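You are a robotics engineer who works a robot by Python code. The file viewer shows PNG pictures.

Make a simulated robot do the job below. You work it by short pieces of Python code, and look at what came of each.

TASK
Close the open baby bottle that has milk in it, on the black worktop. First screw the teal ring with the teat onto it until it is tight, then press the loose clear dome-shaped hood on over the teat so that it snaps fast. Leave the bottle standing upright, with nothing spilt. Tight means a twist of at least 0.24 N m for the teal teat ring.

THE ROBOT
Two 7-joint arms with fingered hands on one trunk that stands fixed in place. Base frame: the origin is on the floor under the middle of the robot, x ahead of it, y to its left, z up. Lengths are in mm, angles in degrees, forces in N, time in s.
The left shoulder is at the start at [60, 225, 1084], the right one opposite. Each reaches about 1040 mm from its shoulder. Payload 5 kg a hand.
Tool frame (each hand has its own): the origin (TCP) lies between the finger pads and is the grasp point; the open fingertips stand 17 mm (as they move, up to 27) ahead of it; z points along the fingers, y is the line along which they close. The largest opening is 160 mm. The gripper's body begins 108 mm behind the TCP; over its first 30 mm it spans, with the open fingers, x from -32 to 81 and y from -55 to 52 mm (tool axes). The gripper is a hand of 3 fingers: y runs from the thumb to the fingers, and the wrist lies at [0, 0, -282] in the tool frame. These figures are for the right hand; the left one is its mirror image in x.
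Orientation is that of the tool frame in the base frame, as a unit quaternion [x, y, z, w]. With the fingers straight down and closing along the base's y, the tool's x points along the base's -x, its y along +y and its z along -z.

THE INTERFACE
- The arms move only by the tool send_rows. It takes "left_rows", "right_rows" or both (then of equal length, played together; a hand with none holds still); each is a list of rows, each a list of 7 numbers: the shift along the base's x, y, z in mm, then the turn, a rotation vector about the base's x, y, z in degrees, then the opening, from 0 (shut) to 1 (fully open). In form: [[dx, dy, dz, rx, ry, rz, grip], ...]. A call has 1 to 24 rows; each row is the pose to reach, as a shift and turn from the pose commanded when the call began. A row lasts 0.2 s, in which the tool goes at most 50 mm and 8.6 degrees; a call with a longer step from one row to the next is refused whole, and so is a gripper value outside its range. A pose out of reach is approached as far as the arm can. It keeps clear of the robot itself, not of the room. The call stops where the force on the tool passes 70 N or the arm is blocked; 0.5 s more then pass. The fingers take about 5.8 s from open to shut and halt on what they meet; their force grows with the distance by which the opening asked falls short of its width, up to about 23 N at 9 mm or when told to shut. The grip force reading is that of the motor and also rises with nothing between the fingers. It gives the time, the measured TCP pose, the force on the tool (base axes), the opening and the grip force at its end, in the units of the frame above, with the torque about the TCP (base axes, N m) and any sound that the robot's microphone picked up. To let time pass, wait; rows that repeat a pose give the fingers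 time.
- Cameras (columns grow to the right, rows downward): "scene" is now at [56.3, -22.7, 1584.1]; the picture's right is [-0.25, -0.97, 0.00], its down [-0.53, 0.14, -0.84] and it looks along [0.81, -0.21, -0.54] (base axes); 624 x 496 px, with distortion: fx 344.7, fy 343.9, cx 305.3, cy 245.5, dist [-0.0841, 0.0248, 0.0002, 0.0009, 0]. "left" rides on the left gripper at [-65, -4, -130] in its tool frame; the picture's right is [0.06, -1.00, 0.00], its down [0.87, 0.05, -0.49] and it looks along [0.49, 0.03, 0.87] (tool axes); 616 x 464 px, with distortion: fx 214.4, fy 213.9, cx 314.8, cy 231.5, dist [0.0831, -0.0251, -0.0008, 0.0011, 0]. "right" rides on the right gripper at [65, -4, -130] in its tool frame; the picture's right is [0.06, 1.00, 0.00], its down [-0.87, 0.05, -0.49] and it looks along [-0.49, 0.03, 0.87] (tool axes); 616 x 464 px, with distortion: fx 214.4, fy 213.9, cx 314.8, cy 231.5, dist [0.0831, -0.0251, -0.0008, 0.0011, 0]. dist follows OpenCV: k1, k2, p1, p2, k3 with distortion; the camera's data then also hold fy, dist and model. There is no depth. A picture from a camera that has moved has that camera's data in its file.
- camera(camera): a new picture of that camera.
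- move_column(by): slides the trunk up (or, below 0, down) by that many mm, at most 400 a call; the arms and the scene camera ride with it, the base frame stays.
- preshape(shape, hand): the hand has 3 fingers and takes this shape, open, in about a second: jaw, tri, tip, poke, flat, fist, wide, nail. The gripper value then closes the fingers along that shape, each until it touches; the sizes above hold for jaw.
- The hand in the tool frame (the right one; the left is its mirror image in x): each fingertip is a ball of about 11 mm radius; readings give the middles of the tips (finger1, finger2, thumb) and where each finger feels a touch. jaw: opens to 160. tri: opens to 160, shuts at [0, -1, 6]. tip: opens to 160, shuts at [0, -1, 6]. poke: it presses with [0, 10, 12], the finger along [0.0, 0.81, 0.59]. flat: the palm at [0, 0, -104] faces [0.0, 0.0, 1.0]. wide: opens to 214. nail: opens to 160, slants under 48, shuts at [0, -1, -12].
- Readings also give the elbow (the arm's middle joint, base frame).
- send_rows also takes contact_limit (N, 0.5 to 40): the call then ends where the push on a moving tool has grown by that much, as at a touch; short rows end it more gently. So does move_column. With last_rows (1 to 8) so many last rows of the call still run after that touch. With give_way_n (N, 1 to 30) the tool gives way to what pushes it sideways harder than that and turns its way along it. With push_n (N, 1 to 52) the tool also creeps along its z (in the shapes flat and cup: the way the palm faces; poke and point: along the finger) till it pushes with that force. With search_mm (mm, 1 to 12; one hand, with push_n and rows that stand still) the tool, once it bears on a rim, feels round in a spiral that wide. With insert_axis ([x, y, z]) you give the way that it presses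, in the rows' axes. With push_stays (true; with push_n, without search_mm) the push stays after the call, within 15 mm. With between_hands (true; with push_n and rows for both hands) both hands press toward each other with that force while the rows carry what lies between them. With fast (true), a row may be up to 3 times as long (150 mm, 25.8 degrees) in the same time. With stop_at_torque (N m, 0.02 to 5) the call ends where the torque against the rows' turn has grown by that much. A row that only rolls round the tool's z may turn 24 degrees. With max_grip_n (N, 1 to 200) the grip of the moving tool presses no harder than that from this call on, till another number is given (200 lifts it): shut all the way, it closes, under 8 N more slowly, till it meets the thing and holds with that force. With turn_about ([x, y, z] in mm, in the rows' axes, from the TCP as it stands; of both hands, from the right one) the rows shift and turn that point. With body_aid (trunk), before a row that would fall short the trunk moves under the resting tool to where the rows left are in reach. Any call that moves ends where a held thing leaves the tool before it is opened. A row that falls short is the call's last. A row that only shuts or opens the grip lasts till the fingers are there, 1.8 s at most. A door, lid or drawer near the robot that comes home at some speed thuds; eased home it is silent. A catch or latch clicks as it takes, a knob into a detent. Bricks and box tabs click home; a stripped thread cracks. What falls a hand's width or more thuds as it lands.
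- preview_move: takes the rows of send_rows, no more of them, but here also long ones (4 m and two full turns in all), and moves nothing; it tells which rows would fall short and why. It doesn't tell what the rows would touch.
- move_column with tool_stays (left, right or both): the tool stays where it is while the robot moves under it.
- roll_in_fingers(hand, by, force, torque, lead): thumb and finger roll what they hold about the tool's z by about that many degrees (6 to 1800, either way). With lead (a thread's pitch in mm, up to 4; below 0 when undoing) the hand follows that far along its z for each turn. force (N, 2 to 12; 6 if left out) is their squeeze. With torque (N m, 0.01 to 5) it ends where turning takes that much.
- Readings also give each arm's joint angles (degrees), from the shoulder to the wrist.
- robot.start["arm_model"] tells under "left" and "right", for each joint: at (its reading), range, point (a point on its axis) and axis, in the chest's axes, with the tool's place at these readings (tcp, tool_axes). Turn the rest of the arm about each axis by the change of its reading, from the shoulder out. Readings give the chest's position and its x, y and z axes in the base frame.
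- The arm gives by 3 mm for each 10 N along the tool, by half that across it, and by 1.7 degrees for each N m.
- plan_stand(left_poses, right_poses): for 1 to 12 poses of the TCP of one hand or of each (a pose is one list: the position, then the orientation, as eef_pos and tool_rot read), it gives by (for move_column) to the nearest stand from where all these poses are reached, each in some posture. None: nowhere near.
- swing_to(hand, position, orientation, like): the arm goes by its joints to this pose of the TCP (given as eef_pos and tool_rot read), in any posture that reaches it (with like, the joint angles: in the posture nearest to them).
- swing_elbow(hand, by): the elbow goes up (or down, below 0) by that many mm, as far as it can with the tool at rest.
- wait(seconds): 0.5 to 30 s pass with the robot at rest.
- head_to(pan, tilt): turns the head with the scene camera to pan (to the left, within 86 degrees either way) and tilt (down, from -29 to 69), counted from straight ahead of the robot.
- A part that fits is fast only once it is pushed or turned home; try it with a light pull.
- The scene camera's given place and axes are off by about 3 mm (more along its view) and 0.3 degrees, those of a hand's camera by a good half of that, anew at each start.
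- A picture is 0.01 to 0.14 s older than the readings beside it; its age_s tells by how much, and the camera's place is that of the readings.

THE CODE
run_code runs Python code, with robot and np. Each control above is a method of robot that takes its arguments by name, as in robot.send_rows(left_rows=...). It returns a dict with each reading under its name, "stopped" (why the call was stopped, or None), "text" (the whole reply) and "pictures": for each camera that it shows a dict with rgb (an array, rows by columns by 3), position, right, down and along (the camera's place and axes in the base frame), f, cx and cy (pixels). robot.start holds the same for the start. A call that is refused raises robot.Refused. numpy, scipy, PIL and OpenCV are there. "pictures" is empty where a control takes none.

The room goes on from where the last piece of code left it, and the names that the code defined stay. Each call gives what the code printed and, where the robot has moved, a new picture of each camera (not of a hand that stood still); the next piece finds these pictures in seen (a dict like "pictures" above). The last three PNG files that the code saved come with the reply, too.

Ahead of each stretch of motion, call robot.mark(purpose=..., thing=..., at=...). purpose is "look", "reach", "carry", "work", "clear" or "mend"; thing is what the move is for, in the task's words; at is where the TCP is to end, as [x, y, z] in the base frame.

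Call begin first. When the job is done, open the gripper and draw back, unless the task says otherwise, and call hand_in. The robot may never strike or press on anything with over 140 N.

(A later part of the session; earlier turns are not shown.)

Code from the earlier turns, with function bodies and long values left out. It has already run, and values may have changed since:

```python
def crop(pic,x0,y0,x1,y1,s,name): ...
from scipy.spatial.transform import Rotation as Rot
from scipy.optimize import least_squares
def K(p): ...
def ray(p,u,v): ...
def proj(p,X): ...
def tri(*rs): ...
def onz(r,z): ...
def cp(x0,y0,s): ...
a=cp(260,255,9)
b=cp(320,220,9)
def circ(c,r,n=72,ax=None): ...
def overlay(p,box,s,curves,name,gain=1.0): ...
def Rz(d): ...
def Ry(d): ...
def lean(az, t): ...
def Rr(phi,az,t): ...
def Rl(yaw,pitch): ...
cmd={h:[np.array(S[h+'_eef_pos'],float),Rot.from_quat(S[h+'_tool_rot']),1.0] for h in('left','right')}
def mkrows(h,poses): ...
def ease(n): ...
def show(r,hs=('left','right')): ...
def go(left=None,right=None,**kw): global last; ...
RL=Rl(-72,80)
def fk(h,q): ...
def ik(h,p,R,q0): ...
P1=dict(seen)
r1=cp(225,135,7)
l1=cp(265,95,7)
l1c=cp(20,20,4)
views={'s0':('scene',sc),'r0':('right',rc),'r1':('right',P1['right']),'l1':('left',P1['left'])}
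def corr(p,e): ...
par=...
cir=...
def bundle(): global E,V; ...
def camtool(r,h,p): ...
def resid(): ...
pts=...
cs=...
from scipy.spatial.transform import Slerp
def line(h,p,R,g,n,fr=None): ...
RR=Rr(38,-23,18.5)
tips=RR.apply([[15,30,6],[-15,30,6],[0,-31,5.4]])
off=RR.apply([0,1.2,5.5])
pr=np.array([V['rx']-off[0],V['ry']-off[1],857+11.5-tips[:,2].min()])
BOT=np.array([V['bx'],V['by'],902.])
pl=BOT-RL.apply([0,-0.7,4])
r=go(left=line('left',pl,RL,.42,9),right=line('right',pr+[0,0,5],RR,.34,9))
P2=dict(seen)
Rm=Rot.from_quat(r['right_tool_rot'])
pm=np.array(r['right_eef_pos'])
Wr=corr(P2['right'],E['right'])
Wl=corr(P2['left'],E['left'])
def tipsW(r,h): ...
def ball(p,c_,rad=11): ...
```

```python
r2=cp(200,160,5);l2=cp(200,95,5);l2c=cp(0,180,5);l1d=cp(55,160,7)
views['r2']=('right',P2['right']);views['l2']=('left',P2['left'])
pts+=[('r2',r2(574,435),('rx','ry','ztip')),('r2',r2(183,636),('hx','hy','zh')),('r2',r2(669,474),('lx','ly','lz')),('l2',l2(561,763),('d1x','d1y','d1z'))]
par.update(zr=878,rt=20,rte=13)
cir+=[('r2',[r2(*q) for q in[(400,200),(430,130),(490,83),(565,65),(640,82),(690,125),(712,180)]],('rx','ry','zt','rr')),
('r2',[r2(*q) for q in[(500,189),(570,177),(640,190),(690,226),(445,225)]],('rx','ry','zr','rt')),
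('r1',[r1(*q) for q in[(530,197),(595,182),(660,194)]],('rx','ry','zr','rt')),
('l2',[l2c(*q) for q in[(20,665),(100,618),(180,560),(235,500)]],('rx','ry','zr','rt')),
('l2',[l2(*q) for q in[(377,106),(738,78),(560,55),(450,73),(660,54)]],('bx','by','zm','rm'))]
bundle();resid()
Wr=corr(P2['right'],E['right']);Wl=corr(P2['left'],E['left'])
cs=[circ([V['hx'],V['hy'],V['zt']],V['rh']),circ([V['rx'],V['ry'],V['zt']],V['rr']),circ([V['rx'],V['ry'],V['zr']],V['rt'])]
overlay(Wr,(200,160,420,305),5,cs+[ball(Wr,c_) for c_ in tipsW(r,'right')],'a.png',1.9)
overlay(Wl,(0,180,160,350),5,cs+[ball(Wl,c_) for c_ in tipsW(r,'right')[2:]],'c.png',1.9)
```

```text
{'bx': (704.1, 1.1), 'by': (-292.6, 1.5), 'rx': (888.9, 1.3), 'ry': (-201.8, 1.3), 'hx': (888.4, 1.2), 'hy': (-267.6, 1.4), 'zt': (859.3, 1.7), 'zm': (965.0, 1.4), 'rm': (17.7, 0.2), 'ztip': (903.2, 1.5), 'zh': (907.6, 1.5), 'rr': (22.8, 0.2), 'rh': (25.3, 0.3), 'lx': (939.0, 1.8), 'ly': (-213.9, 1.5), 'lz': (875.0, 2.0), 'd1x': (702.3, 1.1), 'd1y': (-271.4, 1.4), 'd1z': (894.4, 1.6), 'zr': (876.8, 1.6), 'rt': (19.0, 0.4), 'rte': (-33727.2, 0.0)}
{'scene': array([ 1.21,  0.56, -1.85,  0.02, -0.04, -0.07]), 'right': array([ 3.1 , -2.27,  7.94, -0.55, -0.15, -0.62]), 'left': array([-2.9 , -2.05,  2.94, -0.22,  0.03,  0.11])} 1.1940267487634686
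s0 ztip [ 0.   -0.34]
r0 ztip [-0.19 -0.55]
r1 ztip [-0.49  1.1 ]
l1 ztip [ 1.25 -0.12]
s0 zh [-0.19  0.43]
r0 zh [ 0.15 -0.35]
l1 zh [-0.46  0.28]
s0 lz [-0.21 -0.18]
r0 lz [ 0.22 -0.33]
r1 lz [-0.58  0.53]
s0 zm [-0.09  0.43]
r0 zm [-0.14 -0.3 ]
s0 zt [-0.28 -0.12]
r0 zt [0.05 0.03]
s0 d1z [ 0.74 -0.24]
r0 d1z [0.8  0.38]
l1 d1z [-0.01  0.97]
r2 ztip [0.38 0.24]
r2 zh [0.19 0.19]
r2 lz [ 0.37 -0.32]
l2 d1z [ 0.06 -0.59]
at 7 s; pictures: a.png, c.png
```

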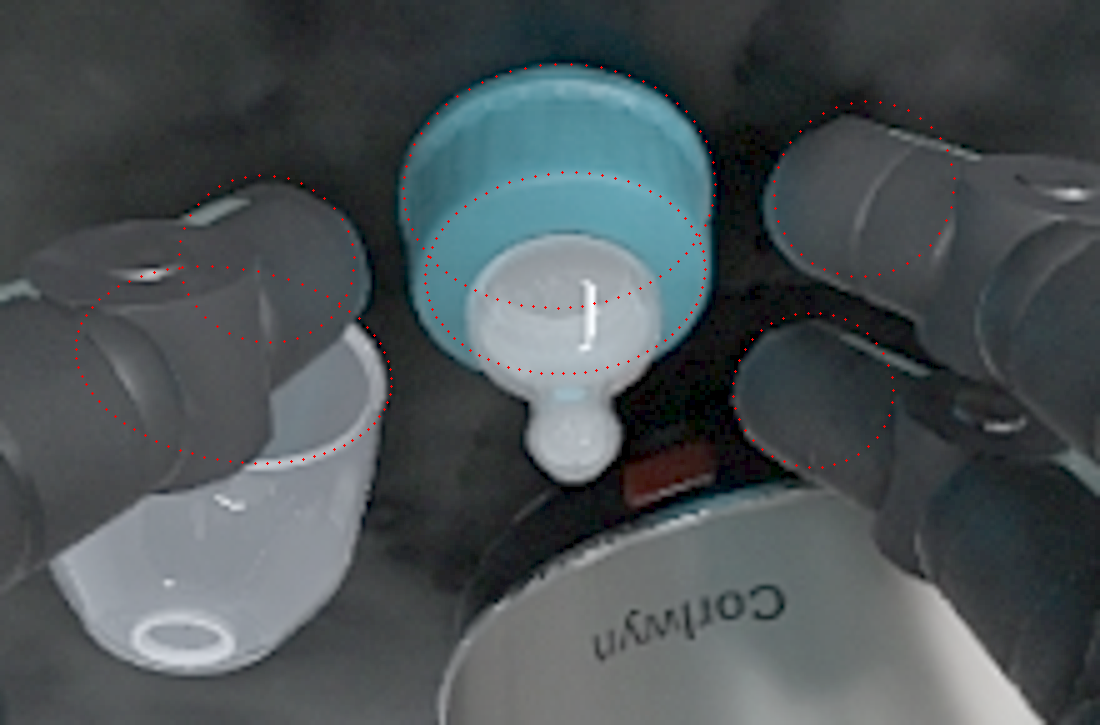

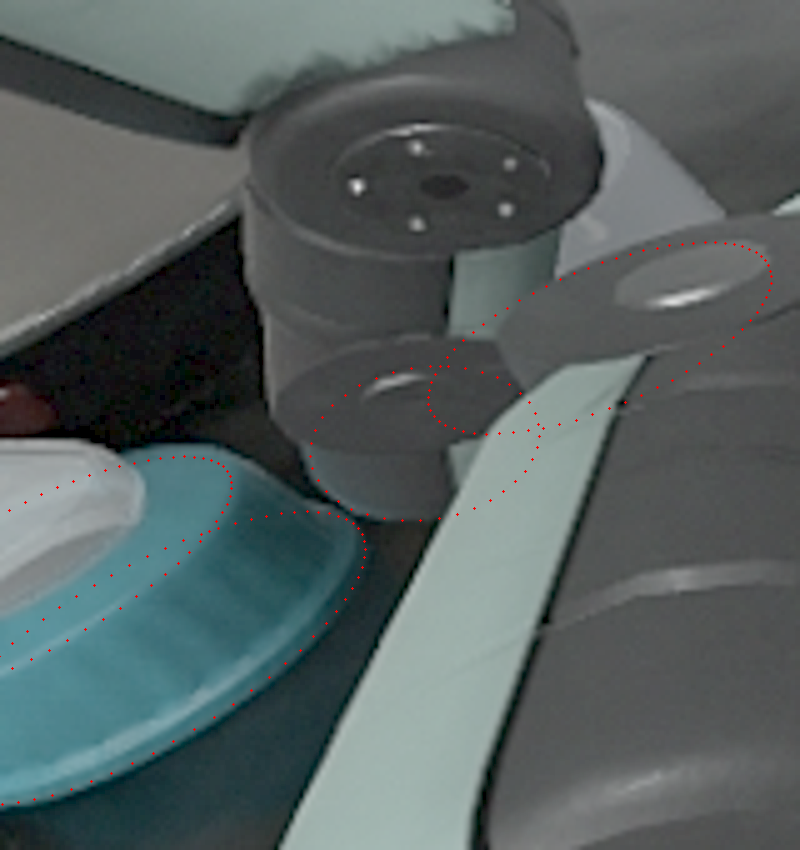

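```python
RR=Rr(38,-21.5,17.5);pr=np.array([885.2,-200.6,881.8])
print(robot.preview_move(right_rows=mkrows('right',[(pr,RR,.34)]))['text'])
robot.mark(purpose='reach',thing='baby bottle',at=[701.8,-288.3,902.7])
pl=np.array([701.8,-288.5,902.7])
r=go(left=[(pl,RL,.36),(pl,RL,.33),(pl,RL,0),(pl,RL,0)],max_grip_n=20)
robot.mark(purpose='reach',thing='teal ring with the teat',at=pr.tolist())
r=go(right=[(pr,RR,.31),(pr,RR,0),(pr,RR,0)],max_grip_n=6)
```

```text
every row is in reach
right fingertips at the last pose, as now bent (base frame): [[897.0, -164.0, 875.0], [920.0, -182.0, 883.0], [863.0, -233.0, 873.0]]
t 9.0 stopped None chest [0.1, -0.3, 1082.5]
left {'eef_pos': [702.0, -289.4, 903.2], 'tool_rot': [0.451, 0.619, -0.376, 0.521], 'force': [-0.1, -0.3, 0.1], 'mean force': [-0.26, 0.02, 0.18], 'torque': [-0.02, 0.03, -0.01], 'opening': 43.9, 'gripper_force': 19.9, 'shape': 'jaw', 'fingertips': [[-15.0, 32.4, 5.6], [15.5, 32.9, 5.9], [0.3, -30.5, 3.4]], 'touch': [[-15.1, 24.7, 4.1], [15.0, 24.9, 4.1], [0.0, -21.3, 0.7]], 'joint angles': [-24.3, 72.2, -8.4, 81.6, -47.0, -61.4, 130.8], 'elbow': [423.9, 109.8, 1217.5]}
right {'eef_pos': [885.2, -200.2, 883.5], 'tool_rot': [0.323, 0.932, -0.013, 0.164], 'force': [0.6, 1.2, 2.9], 'mean force': [-0.09, 0.78, 3.44], 'torque': [-0.11, 0.12, -0.02], 'opening': 53.9, 'gripper_force': 0.2, 'shape': 'jaw', 'fingertips': [[14.9, 37.7, 6.1], [-15.2, 36.8, 6.0], [-0.1, -38.6, 5.4]], 'touch': [None, None, [7.2, -44.3, 17.7]], 'joint angles': [-5.2, 71.7, 3.5, 32.5, -56.9, 75.6, -57.6], 'elbow': [453.5, -218.3, 1181.3]}
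{"left joints allow a turn about the tool's z of": [360.0, -60.0]}

t 10.9 stopped None chest [0.2, -0.5, 1082.5]
left {'eef_pos': [702.0, -289.6, 903.2], 'tool_rot': [0.451, 0.619, -0.377, 0.521], 'force': [-1.1, 0.5, 0.1], 'mean force': [-0.31, -0.22, -0.09], 'torque': [0.0, -0.02, 0.01], 'opening': 42.9, 'gripper_force': 19.7, 'shape': 'jaw', 'fingertips': [[-15.0, 32.4, 5.6], [15.5, 32.9, 5.9], [0.3, -30.5, 3.4]], 'touch': [[-15.4, 25.2, 4.2], [15.0, 25.2, 4.1], [0.0, -22.0, 1.4]], 'joint angles': [-24.3, 72.1, -8.4, 81.6, -47.0, -61.4, 130.8], 'elbow': [423.9, 109.8, 1217.5]}
right {'eef_pos': [885.0, -201.9, 881.9], 'tool_rot': [0.322, 0.934, -0.007, 0.153], 'force': [-0.5, -0.1, 2.7], 'mean force': [-0.87, -0.49, 1.85], 'torque': [-0.01, 0.02, 0.03], 'opening': 35.9, 'gripper_force': 4.5, 'shape': 'jaw', 'fingertips': [[15.7, 28.4, 6.6], [-14.9, 25.9, 4.8], [1.1, -27.7, 4.1]], 'touch': [[11.7, 19.6, 5.6], [-9.6, 17.9, 8.6], [3.2, -24.2, 11.1]], 'joint angles': [-4.7, 73.3, 4.0, 28.7, -56.3, 78.4, -60.9], 'elbow': [454.6, -217.5, 1170.8]}
{"right joints allow a turn about the tool's z of": [240.0, -110.0]}
at 11 s; pictures: scene, right, left
```

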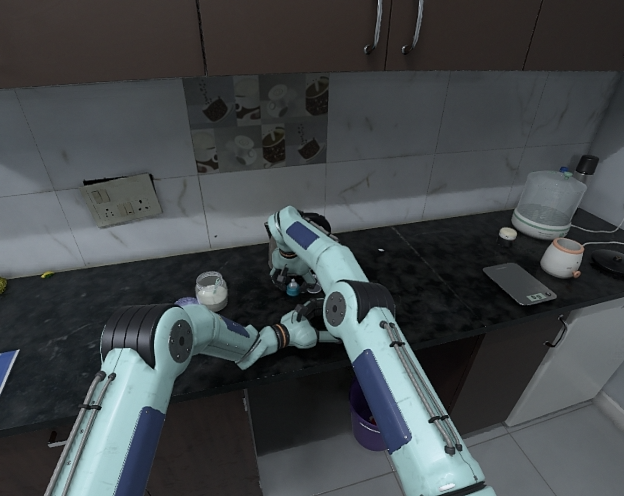

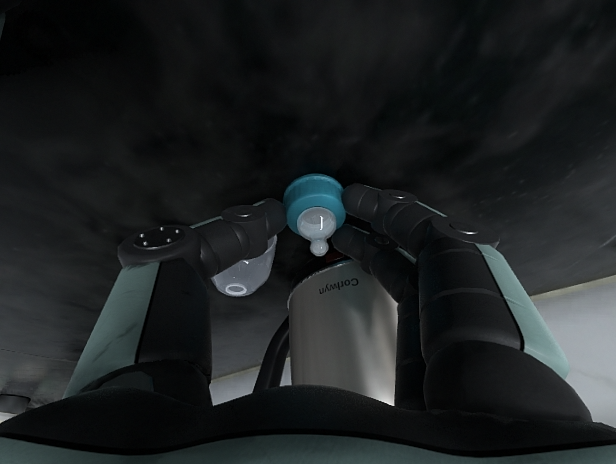

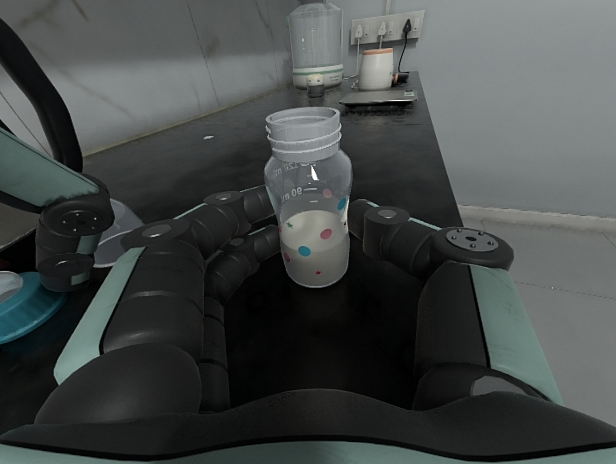

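```python
P3=dict(seen);r3=r
E={'scene':np.array([1.33,.64,-3.21,-.05,-.07,-.1]),'right':np.array([1.85,.09,1.86,.14,.12,-.1]),'left':np.array([-.68,-.33,1.06,.04,.06,-.03])}
Wr=corr(P3['right'],E['right']);Wl=corr(P3['left'],E['left'])
cs=[circ([701.7,-291.7,965.3],17.7),circ([701.7,-291.7,860],23),circ([701.7,-291.7,949.5],17.5)]
overlay(Wr,(230,160,400,280),6,[],'a.png',1.9)
overlay(Wl,(200,95,420,295),5,cs,'b.png',1.4)
overlay(Wl,(0,180,160,350),5,[],'c.png',1.9)
```

```text
at 11 s; pictures: a.png, b.png, c.png
```

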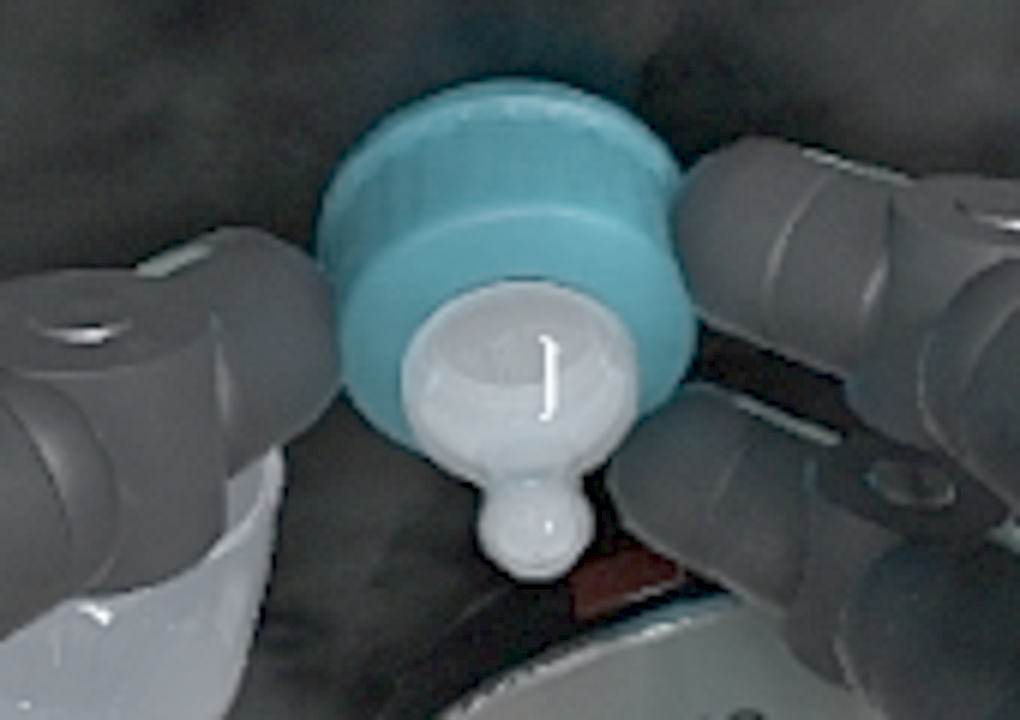

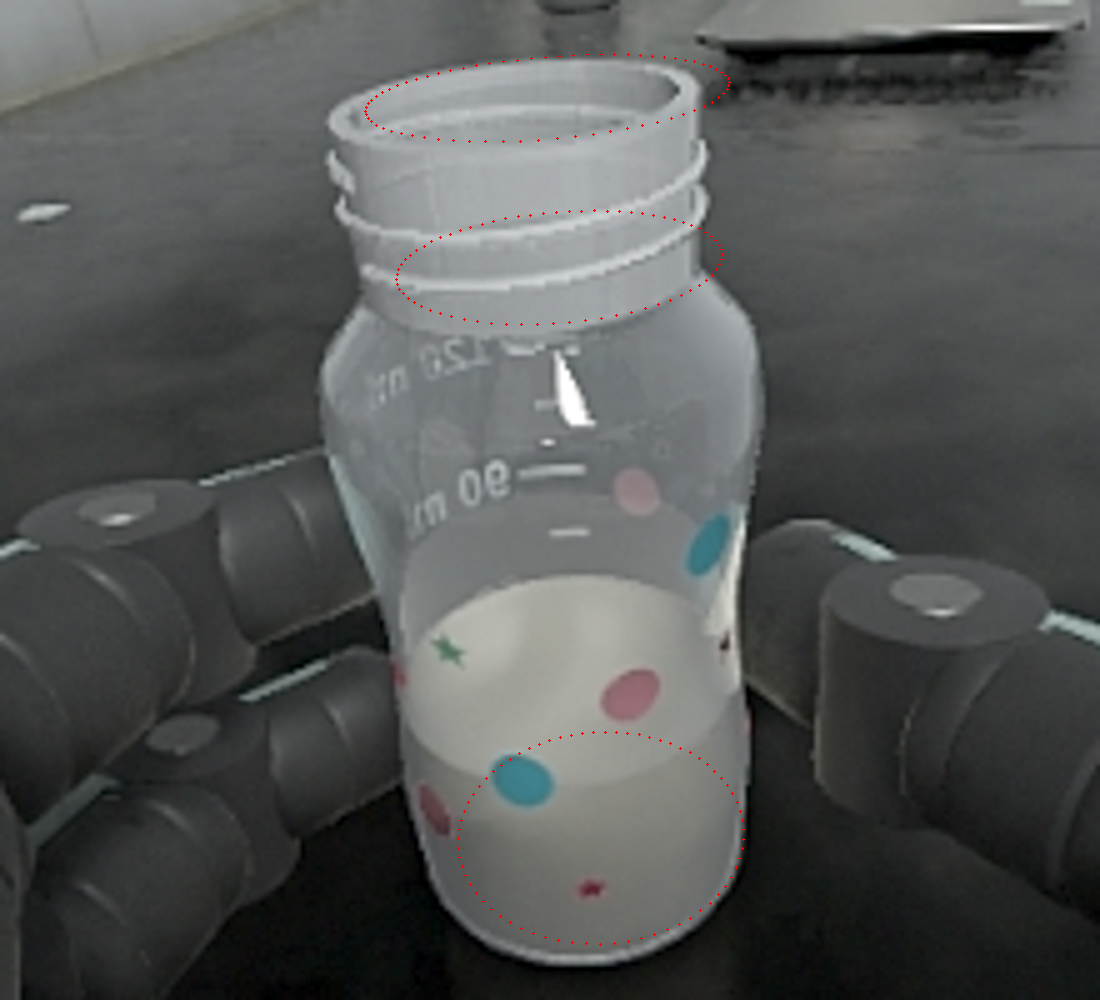

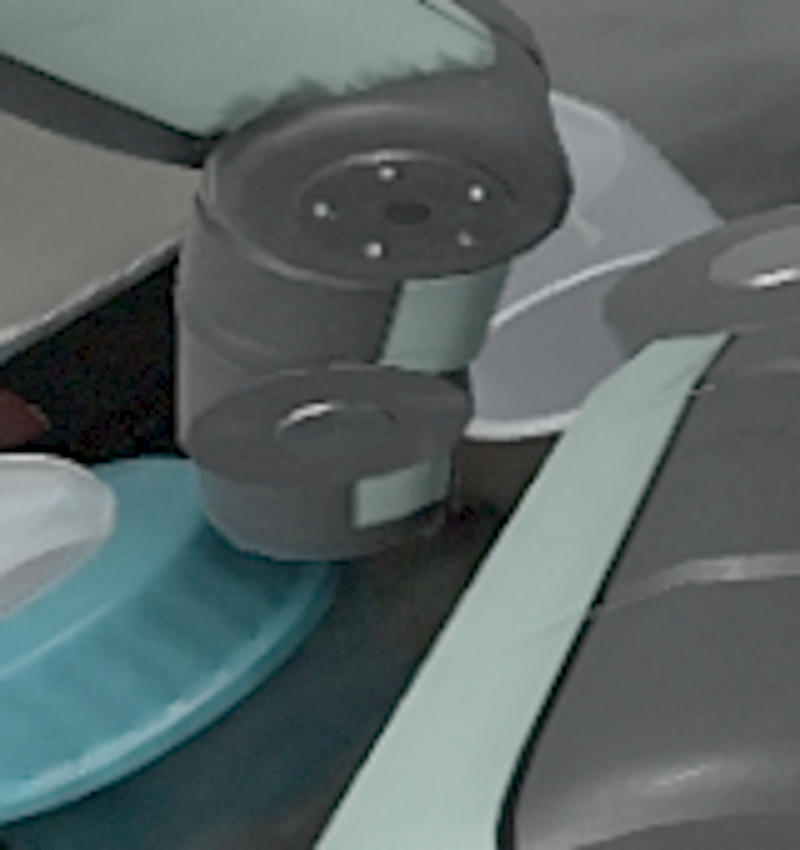

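```python
robot.mark(purpose='carry',thing='teal ring with the teat',at=[704,-291,982])
r=go(right=line('right',pr+[-10,3,45],RR,0,6))
P4=None
```

```text
t 12.5 stopped None chest [0.3, -0.5, 1082.5]
left {'eef_pos': [702.2, -289.6, 903.2], 'tool_rot': [0.451, 0.619, -0.377, 0.521], 'force': [-0.4, -0.5, 0.7], 'torque': [0.04, -0.03, 0.02], 'opening': 42.9, 'gripper_force': 19.8, 'shape': 'jaw', 'fingertips': [[-15.0, 32.4, 5.6], [15.5, 32.9, 5.9], [0.3, -30.5, 3.4]], 'touch': [[-14.4, 24.6, 4.2], [14.9, 25.5, 3.8], [-0.3, -21.6, 1.8]], 'joint angles': [-24.3, 72.1, -8.4, 81.6, -47.0, -61.4, 130.8], 'elbow': [423.9, 109.8, 1217.5]}
right {'eef_pos': [874.2, -197.3, 926.5], 'tool_rot': [0.322, 0.934, -0.007, 0.153], 'force': [-0.6, 0.6, 0.2], 'torque': [-0.03, 0.01, -0.02], 'opening': 33.7, 'gripper_force': 3.2, 'shape': 'jaw', 'fingertips': [[15.7, 28.4, 6.6], [-15.7, 25.9, 5.9], [0.6, -28.0, 5.3]], 'touch': [[12.1, 19.5, 7.0], None, [-1.5, -18.6, 5.6]], 'joint angles': [-6.3, 68.2, 3.3, 32.8, -56.3, 80.3, -60.8], 'elbow': [447.2, -221.6, 1206.9]}
{"right joints allow a turn about the tool's z of": [240.0, -110.0]}
at 13 s; pictures: scene, right
```

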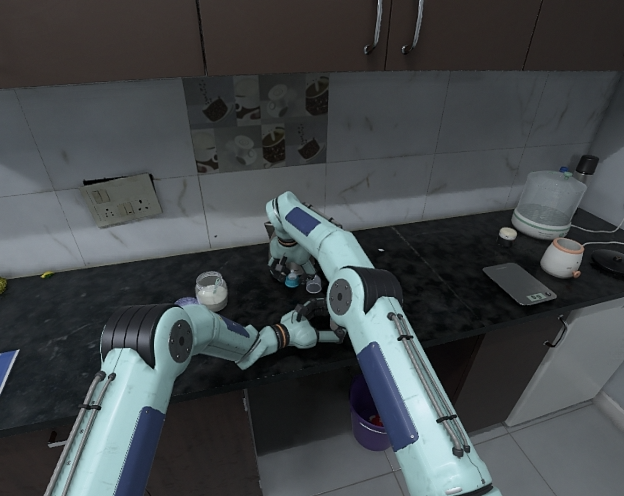

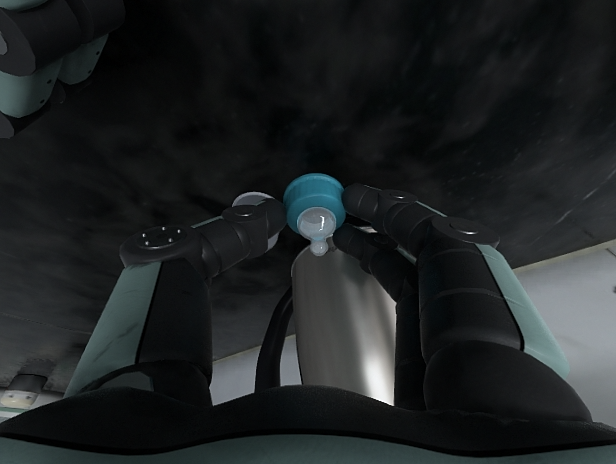

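```python
def cam(n):
    x=robot.camera(camera=n); return x['pictures'][n]
P4={'right':seen['right'],'left':cam('left')};r4=r
overlay(P4['right'],(230,160,400,280),6,[],'a.png',1.9)
overlay(P4['left'],(0,80,200,330),4,[],'c.png',1.9)
def carry(p1,R1,g,n,up):
    p0,R0,_=cmd['right'];sl=Slerp([0,1],Rot.concatenate([R0,R1]));p1=np.array(p1,float)
    c1=np.array([p0[0]*.85+p1[0]*.15,p0[1]*.85+p1[1]*.15,p1[2]+up*.3]);c2=np.array([p0[0]*.15+p1[0]*.85,p0[1]*.15+p1[1]*.85,p1[2]+up])
    return [((1-s)**3*p0+3*s*(1-s)**2*c1+3*s*s*(1-s)*c2+s**3*p1,sl(s),g) for s in ease(n)]
R1=Rz(-80)*RR
o=R1.apply([-1,2,5.5]);p1=np.array([704.5-o[0],-289.5-o[1],1003])
C=carry(p1,R1,0,17,25)
print(robot.preview_move(right_rows=mkrows('right',C))['text'])
q=np.array(r['right_joint angles'])
for p,R,g in C: q,e=ik('right',p,R,q)
print(q,ik('right',[704,-290,975],Rr(-42,0,0),q))
```

```text
every row is in reach
right fingertips at the last pose, as now bent (base frame): [[734.0, -289.0, 995.0], [719.0, -313.0, 1004.0], [678.0, -275.0, 996.0]]
[-14.35  47.28 -13.99  62.23 -55.75  95.36  10.89] (array([   8.55,   42.99,   15.59,   68.04,  -57.74,   87.92, -144.52]), np.float64(0.14038533385344013))
at 13 s; pictures: scene, a.png, c.png
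```

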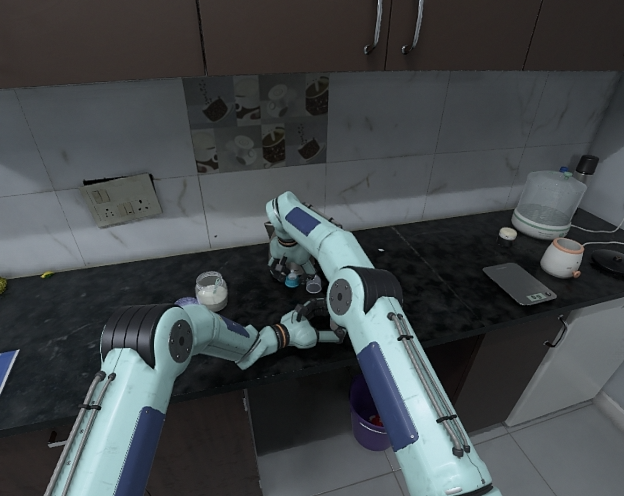

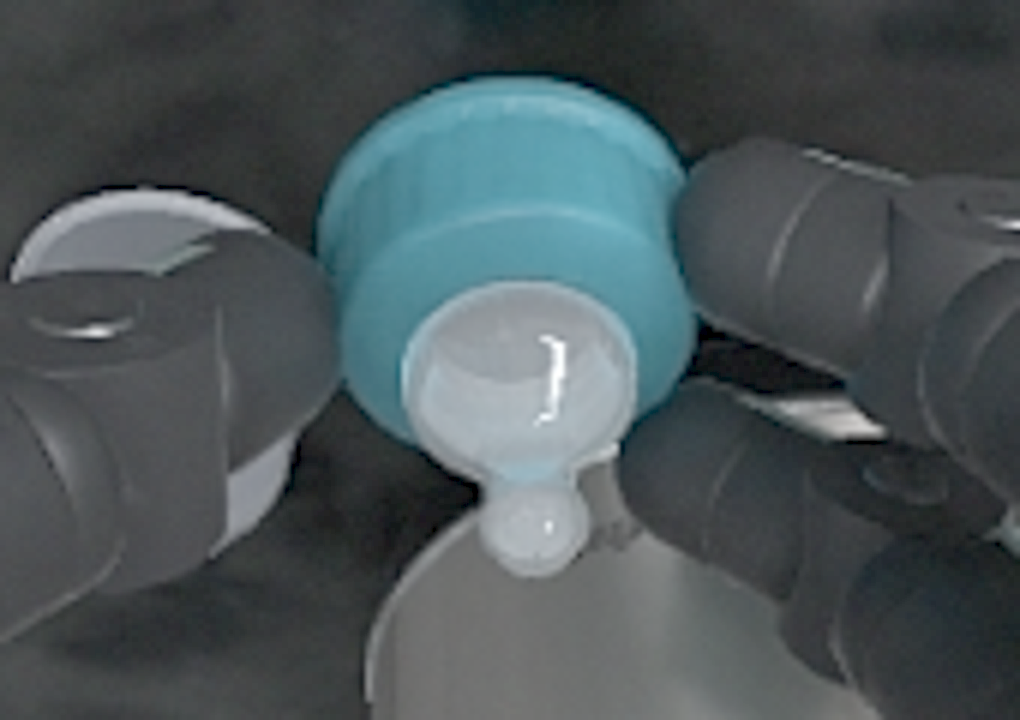

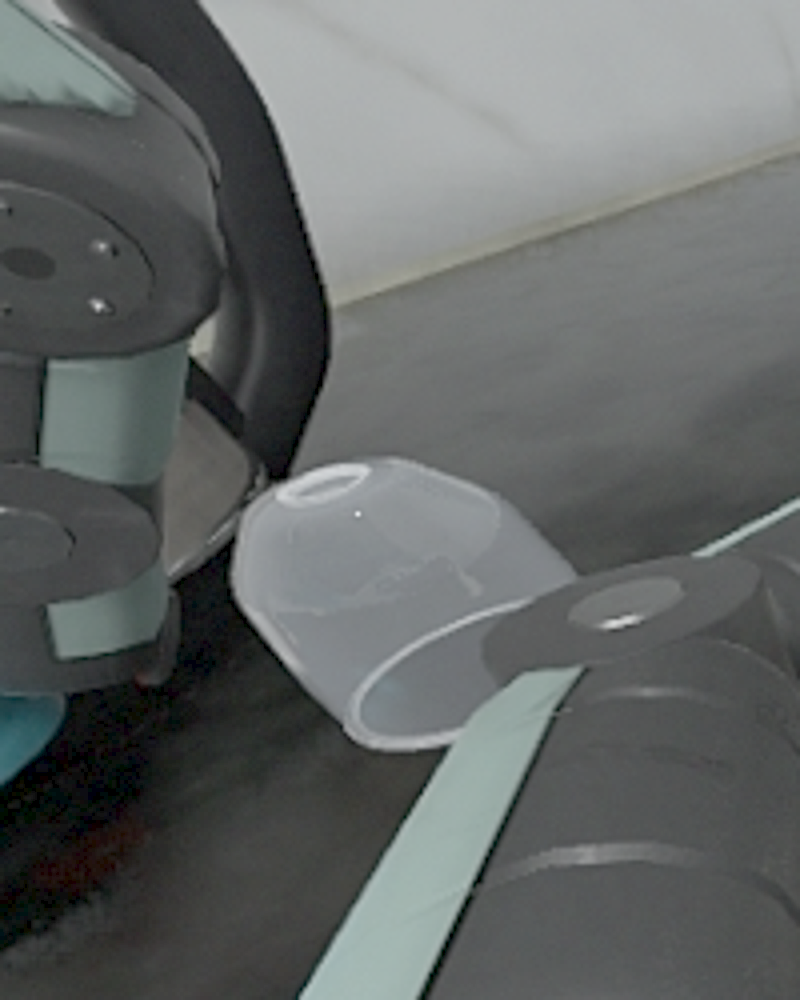

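```python
R1=Rz(80)*RR
o=R1.apply([-1,2,5.5]);p1=np.array([704.5-o[0],-289.5-o[1],1003])
C=carry(p1,R1,0,17,25)
t=robot.preview_move(right_rows=mkrows('right',C))['text'];print(t)
if t.startswith('every'):
    r=go(right=C)
    P5={'right':cam('right'),'left':cam('left')};r5=r
    overlay(P5['right'],(230,110,400,280),6,[],'a.png',1.5)
    overlay(P5['left'],(200,0,420,200),5,[],'c.png',1.4)
```

```text
every row is in reach
right fingertips at the last pose, as now bent (base frame): [[675.0, -281.0, 995.0], [698.0, -264.0, 1004.0], [723.0, -313.0, 996.0]]
t 16.2 stopped None chest [0.3, -0.5, 1082.6]
left {'eef_pos': [702.2, -289.5, 903.2], 'tool_rot': [0.451, 0.619, -0.377, 0.521], 'force': [-0.5, -0.4, 1.4], 'torque': [0.0, 0.0, 0.01], 'opening': 42.9, 'gripper_force': 19.7, 'shape': 'jaw', 'fingertips': [[-15.0, 32.4, 5.6], [15.5, 32.9, 5.9], [0.3, -30.5, 3.4]], 'touch': [[-14.5, 25.2, 5.1], [14.7, 26.0, 3.9], [-0.4, -21.5, 2.0]], 'joint angles': [-24.3, 72.1, -8.4, 81.6, -47.0, -61.4, 130.8], 'elbow': [423.9, 109.8, 1217.5]}
right {'eef_pos': [703.5, -292.8, 1002.0], 'tool_rot': [-0.355, 0.922, 0.096, 0.121], 'force': [0.2, 0.7, -0.3], 'torque': [-0.01, -0.01, 0.0], 'opening': 32.5, 'gripper_force': 4.3, 'shape': 'jaw', 'fingertips': [[15.7, 28.4, 6.6], [-14.9, 24.8, 5.9], [-0.5, -27.6, 5.5]], 'touch': [[12.5, 20.8, 7.6], [-9.5, 18.1, 8.8], [0.3, -18.2, 6.2]], 'joint angles': [24.7, 37.4, 30.3, 75.7, -46.0, 75.1, -146.0], 'elbow': [314.8, -415.3, 1331.7]}
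{"right joints allow a turn about the tool's z of": [360.0, -30.0]}
at 16 s; pictures: scene, right, a.png, c.png
```

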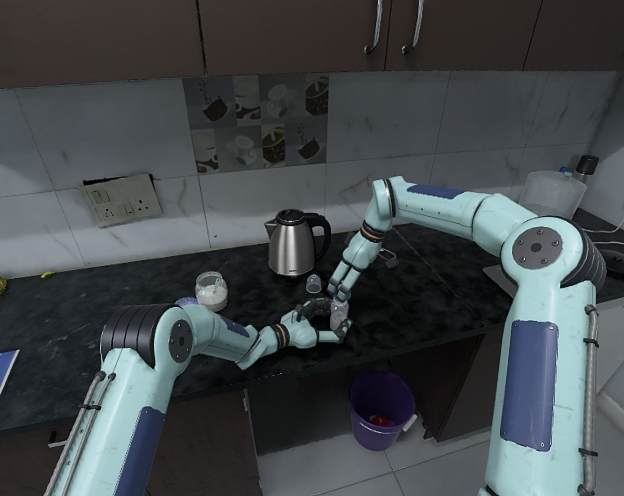

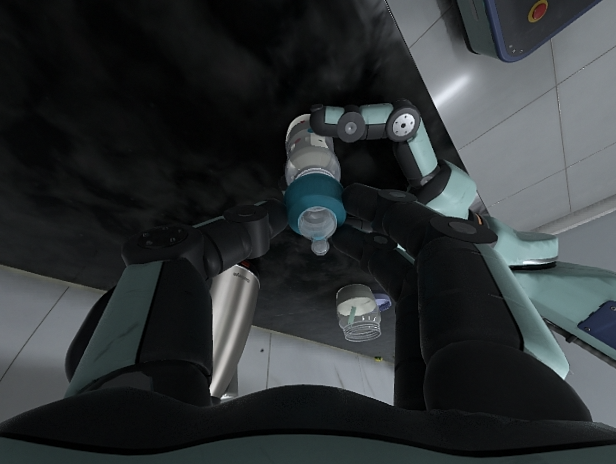

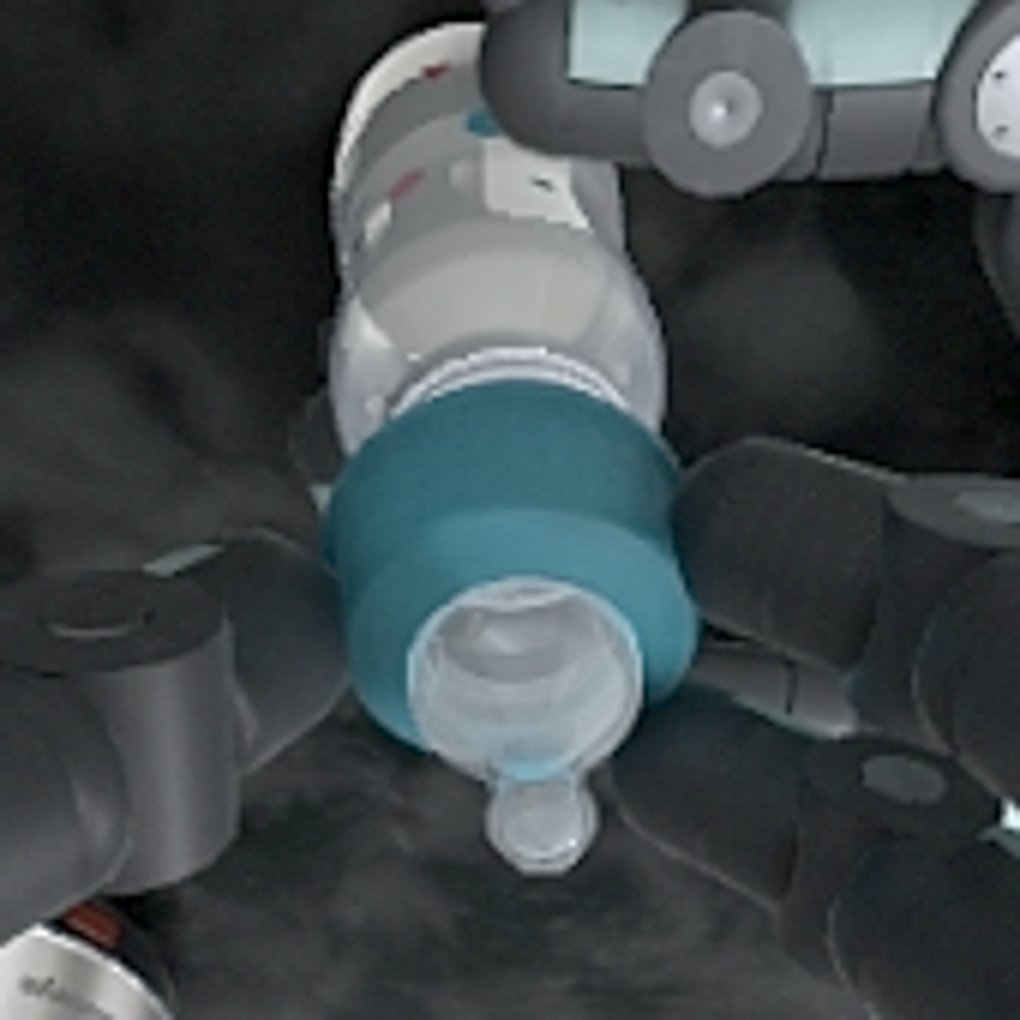

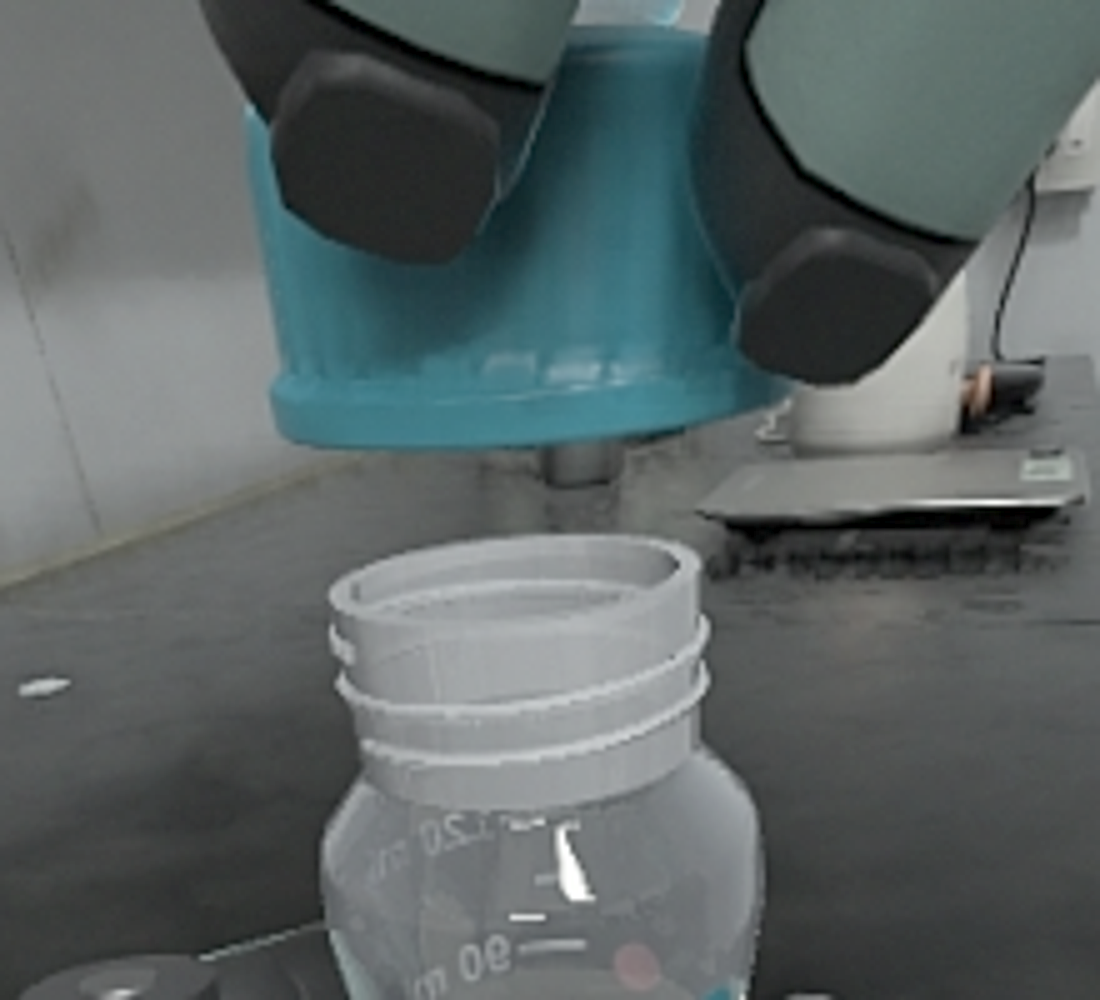

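```python
Wr=corr(P5['right'],E['right']);Wl=corr(P5['left'],E['left']);Wl2=corr(P2['left'],E['left']);Wr2=corr(P2['right'],E['right']);Wl3=corr(P3['left'],E['left'])
l5=cp(200,0,5);r5c=cp(230,110,6)
def frame(x): return np.array(x[:3]),Rot.from_rotvec([x[3],x[4],0],degrees=True)
def fcirc(x,z,rad,n=181):
    o,R=frame(x);return o+R.apply(circ([0,0,z],rad,n))
def cres(W,uvs,x,z,rad):
    C=proj(W,fcirc(x,z,rad,361));out=[]
    for uv in uvs:
        i=np.argmin(np.linalg.norm((C[:-1]+C[1:])/2-uv,axis=1));d=C[i+1]-C[i];o=uv-C[i];out.append((d[0]*o[1]-d[1]*o[0])/np.linalg.norm(d))
    return out
def sres(W,uvs,x,prof):
    # signed least distance of each ray from a solid of revolution (profile: list of (r,z), closed by the axis)
    o,R=frame(x);Pp=np.array(prof,float);A=Pp[:-1];D=Pp[1:]-A;out=[]
    for uv in uvs:
        c0,d=ray(W,*uv);c0=R.inv().apply(c0-o);d=R.inv().apply(d)
        t0=-(c0[:2]@d[:2])/(d[:2]@d[:2]);t=t0+np.linspace(-32,32,641)/np.linalg.norm(d[:2]);t=t[t>10]
        X=c0+np.outer(t,d);Q=np.stack([np.hypot(X[:,0],X[:,1]),X[:,2]],1)
        s=np.clip(((Q[:,None]-A)*D).sum(2)/(D*D).sum(1),0,1);dv=Q[:,None]-A-s[...,None]*D;dist=np.linalg.norm(dv,axis=2).min(1)
        ins=(Q[:,1]>Pp[0,1])&(Q[:,1]<Pp[-1,1])&(Q[:,0]<np.interp(Q[:,1],Pp[:,1]+np.arange(len(Pp))*1e-6,Pp[:,0]))
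        out.append(np.where(ins,-dist,dist).min())
    return out
M=lambda f,qs:[np.array(f(*q)) for q in qs]
# bottle profile from the picture in which it stood free
x2=[701.7,-291.7,965.3,0,0]
for q in [(400,290),(375,322),(362,360),(362,410),(378,470),(405,545),(423,620),(428,720),(442,810),(470,885),(735,262),(770,298),(790,340),(794,390),(785,460),(770,540),(764,620),(770,720),(767,800),(750,865)]:
    c0,d=ray(Wl2,*l2(*q));c0=c0-x2[:3];t0=-(c0[:2]@d[:2])/(d[:2]@d[:2]);X=c0+t0*d;print(q,round(np.hypot(*X[:2]),1),round(X[2],1),end=' | ')
def bprof(v): return [(0,v[0]),(v[1],v[0]),(v[2],v[0]+5),(v[2],-78),(v[3],-58),(v[4],-33),(v[4],-26),(17.7,-16),(17.7,0),(0,0)]
sil2=M(l2,[(375,322),(362,360),(362,410),(378,470),(405,545),(423,620),(428,720),(442,810),(470,885),(530,935),(600,947),(680,928),(770,298),(790,340),(794,390),(785,460),(770,540),(764,620),(770,720),(767,800),(750,865)])
m2=M(l2,[(377,106),(738,78),(560,55),(450,73),(660,54)])
sil3=M(l2,[(338,335),(321,385),(324,435),(345,495),(375,565),(392,640),(402,740),(415,830),(440,910),(500,953),(580,966),(660,950),(725,900),(745,830),(750,730),(748,530),(760,460),(764,400),(755,335),(735,303)])
m5=M(l5,[(329,598),(400,556),(500,538),(600,535),(680,545),(700,562)])
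sil5r=M(r5c,[(330,380),(335,430),(337,320),(665,390),(660,340),(640,290),(622,200),(334,200),(343,130),(380,62),(440,25)])
def fb(y):
    xa=[*y[:3],0,0];xb=y[3:8];pf=bprof(y[8:13]);W=dict(Wr);W['position']=Wr['position']+y[13:16]
    return np.r_[np.array(sres(Wl2,sil2,xa,pf))/.35,np.array(cres(Wl2,m2,xa,0,17.7))/.5,np.array(sres(Wl3,sil3,xb,pf))/.35,np.array(cres(Wl,m5,xb,0,17.7))/.5,np.array(sres(W,sil5r,xb,pf))/.5,y[13:16]/1.5,(y[2]-y[5])/.5]
s=least_squares(fb,np.r_[x2[:3],704,-289,965.3,0,0,-106,22,25,22.5,25,0,0,0],diff_step=None,x_scale=1.);print('\n',s.x,np.sqrt(np.mean(s.fun**2)))
XB=s.x[3:8];BP=bprof(s.x[8:13]);dR=s.x[13:16]
```

```text
(400, 290) 18.3 -17.0 | (375, 322) 21.5 -19.8 | (362, 360) 23.7 -23.6 | (362, 410) 24.9 -29.1 | (378, 470) 24.5 -36.8 | (405, 545) 23.1 -47.7 | (423, 620) 22.6 -59.5 | (428, 720) 24.6 -76.4 | (442, 810) 25.2 -94.5 | (470, 885) 23.2 -113.2 | (735, 262) 18.2 -16.8 | (770, 298) 22.1 -20.4 | (790, 340) 24.5 -24.8 | (794, 390) 25.3 -30.5 | (785, 460) 24.9 -39.3 | (770, 540) 23.7 -50.6 | (764, 620) 23.6 -63.1 | (770, 720) 25.3 -80.5 | (767, 800) 25.6 -96.8 | (750, 865) 23.6 -112.5 | 
 [ 701.11 -290.59  965.35  703.51 -287.55  965.62    0.44    0.55 -107.55   21.04   24.94   22.29   24.79   -0.38   -1.29   -0.05] 0.7426655836068522
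at 16 s; pictures: none, as the robot has not moved
```

```python
def rprof(v): return [(0,0),(v[0]-.7,0),(v[0],1),(v[0],2.5),(v[1],3.5),(v[1],v[2]-1.5),(v[1]-1.5,v[2]),(0,v[2])]
s2r=M(r2,[(400,200),(430,130),(490,83),(565,65),(640,82),(690,125),(712,180),(412,280),(425,330),(460,365),(712,270),(700,320),(670,355)])
s2l=M(l2c,[(20,802),(120,765),(220,700),(320,615),(360,550),(345,515),(280,480),(220,447),(160,447)])
s5r=M(r5c,[(324,530),(350,460),(420,398),(510,378),(600,398),(660,443),(343,630),(360,700),(400,738),(698,620),(685,675)])
s5l=M(l5,[(246,120),(258,220),(274,330),(271,405),(290,440),(360,449),(460,447),(560,443),(660,432),(740,414),(782,393),(600,28),(690,33)])
def fr(y):
    xa=[*y[:3],0,0];xb=y[3:8];pf=rprof(y[8:11]);W=dict(Wr);W['position']=Wr['position']+y[12:15];W2=dict(Wr2);W2['position']=Wr2['position']+y[15:18]
    tip=lambda x:frame(x)[0]+frame(x)[1].apply([0,0,y[11]])
    return np.r_[np.array(sres(W2,s2r,xa,pf))/.35,np.array(sres(Wl2,s2l,xa,pf))/.4,np.array(sres(W,s5r,xb,pf))/.35,np.array(sres(Wl,s5l,xb,pf))/.25,(proj(W2,tip(xa))[0]-r2(574,435))/.4,(proj(W,tip(xb))[0]-r5c(541,820))/.4,(y[12:15]-dR)/1.,y[15:18]/1.5,(y[11]-44)/1.5]
s=least_squares(fr,np.r_[887.5,-200.5,860,704,-289,980,0,0,23,21.5,19,44,dR,0,0,0]);print(s.x,np.sqrt(np.mean(s.fun**2)))
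XR=s.x[3:8];RP=rprof(s.x[8:11]);ZT=s.x[11]
W=dict(Wr);W['position']=Wr['position']+s.x[12:15]
cs=[fcirc(XR,z,rad,90) for rad,z in(RP[1],RP[3],RP[5])]+[fcirc(XB,z,rad,90) for rad,z in (BP[-2],BP[-3],BP[-4],BP[2])]
overlay(W,(230,110,400,280),6,cs,'a.png',1.5);overlay(Wl,(200,0,420,200),5,cs,'c.png',1.4)
```

```text
[ 885.93 -200.21  859.4   701.44 -291.08  977.63   -0.5     0.37   23.1    21.02   20.09   44.94   -0.45   -1.46   -0.8    -0.44    1.03   -2.3 ] 0.9699566296392031
at 16 s; pictures: a.png, c.png
```

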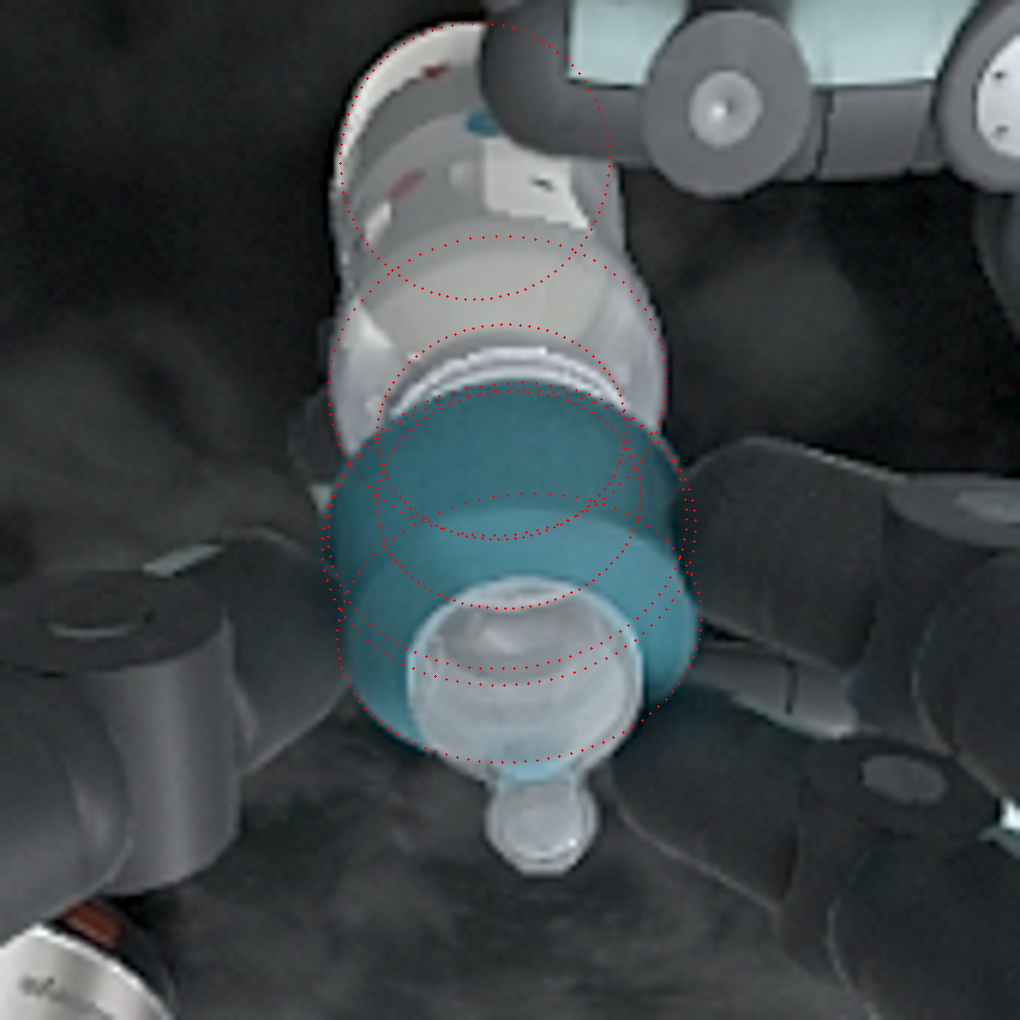

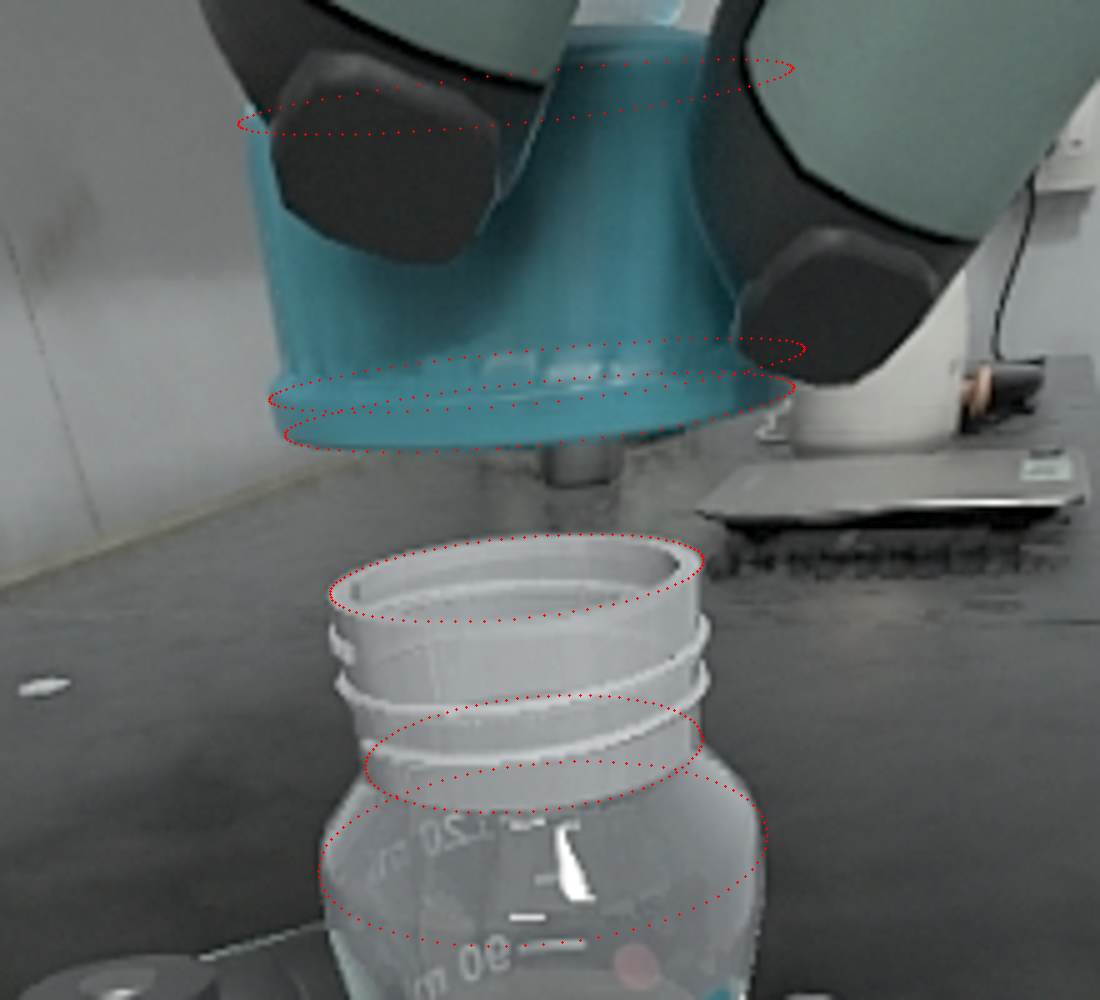

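```python
p2=p1+[2.0,3.3,-9.5]
r=go(right=line('right',p2,R1,0,4))
P6={'right':cam('right'),'left':cam('left')};r6=r
d=np.array(r6['right_eef_pos'])-r5['right_eef_pos'];print(d,P6['right']['position']-P5['right']['position'])
XR6=XR+np.r_[d,0,0]
Wr=corr(P6['right'],E['right']);Wr['position']=Wr['position']+dR;Wl=corr(P6['left'],E['left'])
cs=[fcirc(XR6,z,rad,90) for rad,z in(RP[1],RP[3],RP[5])]+[fcirc(XB,z,rad,90) for rad,z in (BP[-2],BP[-3],BP[-4],BP[2])]
overlay(Wr,(230,110,400,280),6,cs,'a.png',1.5);overlay(Wl,(200,0,420,200),5,cs,'c.png',1.4)
```

```text
t 17.4 stopped None chest [0.4, -0.6, 1082.6]
left {'eef_pos': [702.2, -289.6, 903.1], 'tool_rot': [0.451, 0.619, -0.377, 0.521], 'force': [-0.2, 0.3, 2.3], 'torque': [0.02, -0.01, 0.0], 'opening': 42.9, 'gripper_force': 19.6, 'shape': 'jaw', 'fingertips': [[-15.0, 32.4, 5.6], [15.5, 32.9, 5.9], [0.3, -30.5, 3.4]], 'touch': [[-15.5, 25.3, 4.1], [15.0, 24.8, 4.1], [0.4, -22.5, 2.3]], 'joint angles': [-24.3, 72.1, -8.4, 81.6, -47.0, -61.4, 130.8], 'elbow': [423.9, 109.8, 1217.5]}
right {'eef_pos': [707.2, -289.3, 993.0], 'tool_rot': [-0.354, 0.923, 0.096, 0.12], 'force': [-0.7, 0.1, -0.5], 'torque': [-0.01, 0.02, -0.02], 'opening': 32.5, 'gripper_force': 3.9, 'shape': 'jaw', 'fingertips': [[15.7, 28.4, 6.6], [-14.9, 24.8, 5.9], [-0.5, -27.6, 5.5]], 'touch': [[12.0, 21.0, 7.8], [-10.3, 18.6, 9.7], [-0.2, -17.8, 6.0]], 'joint angles': [24.5, 38.1, 30.1, 76.1, -46.1, 73.8, -145.1], 'elbow': [317.8, -413.3, 1330.1]}
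{"right joints allow a turn about the tool's z of": [360.0, -30.0]}

[ 3.7  3.5 -9. ] [ 3.3  2.3 -9. ]
at 17 s; pictures: scene, right, a.png, c.png
```

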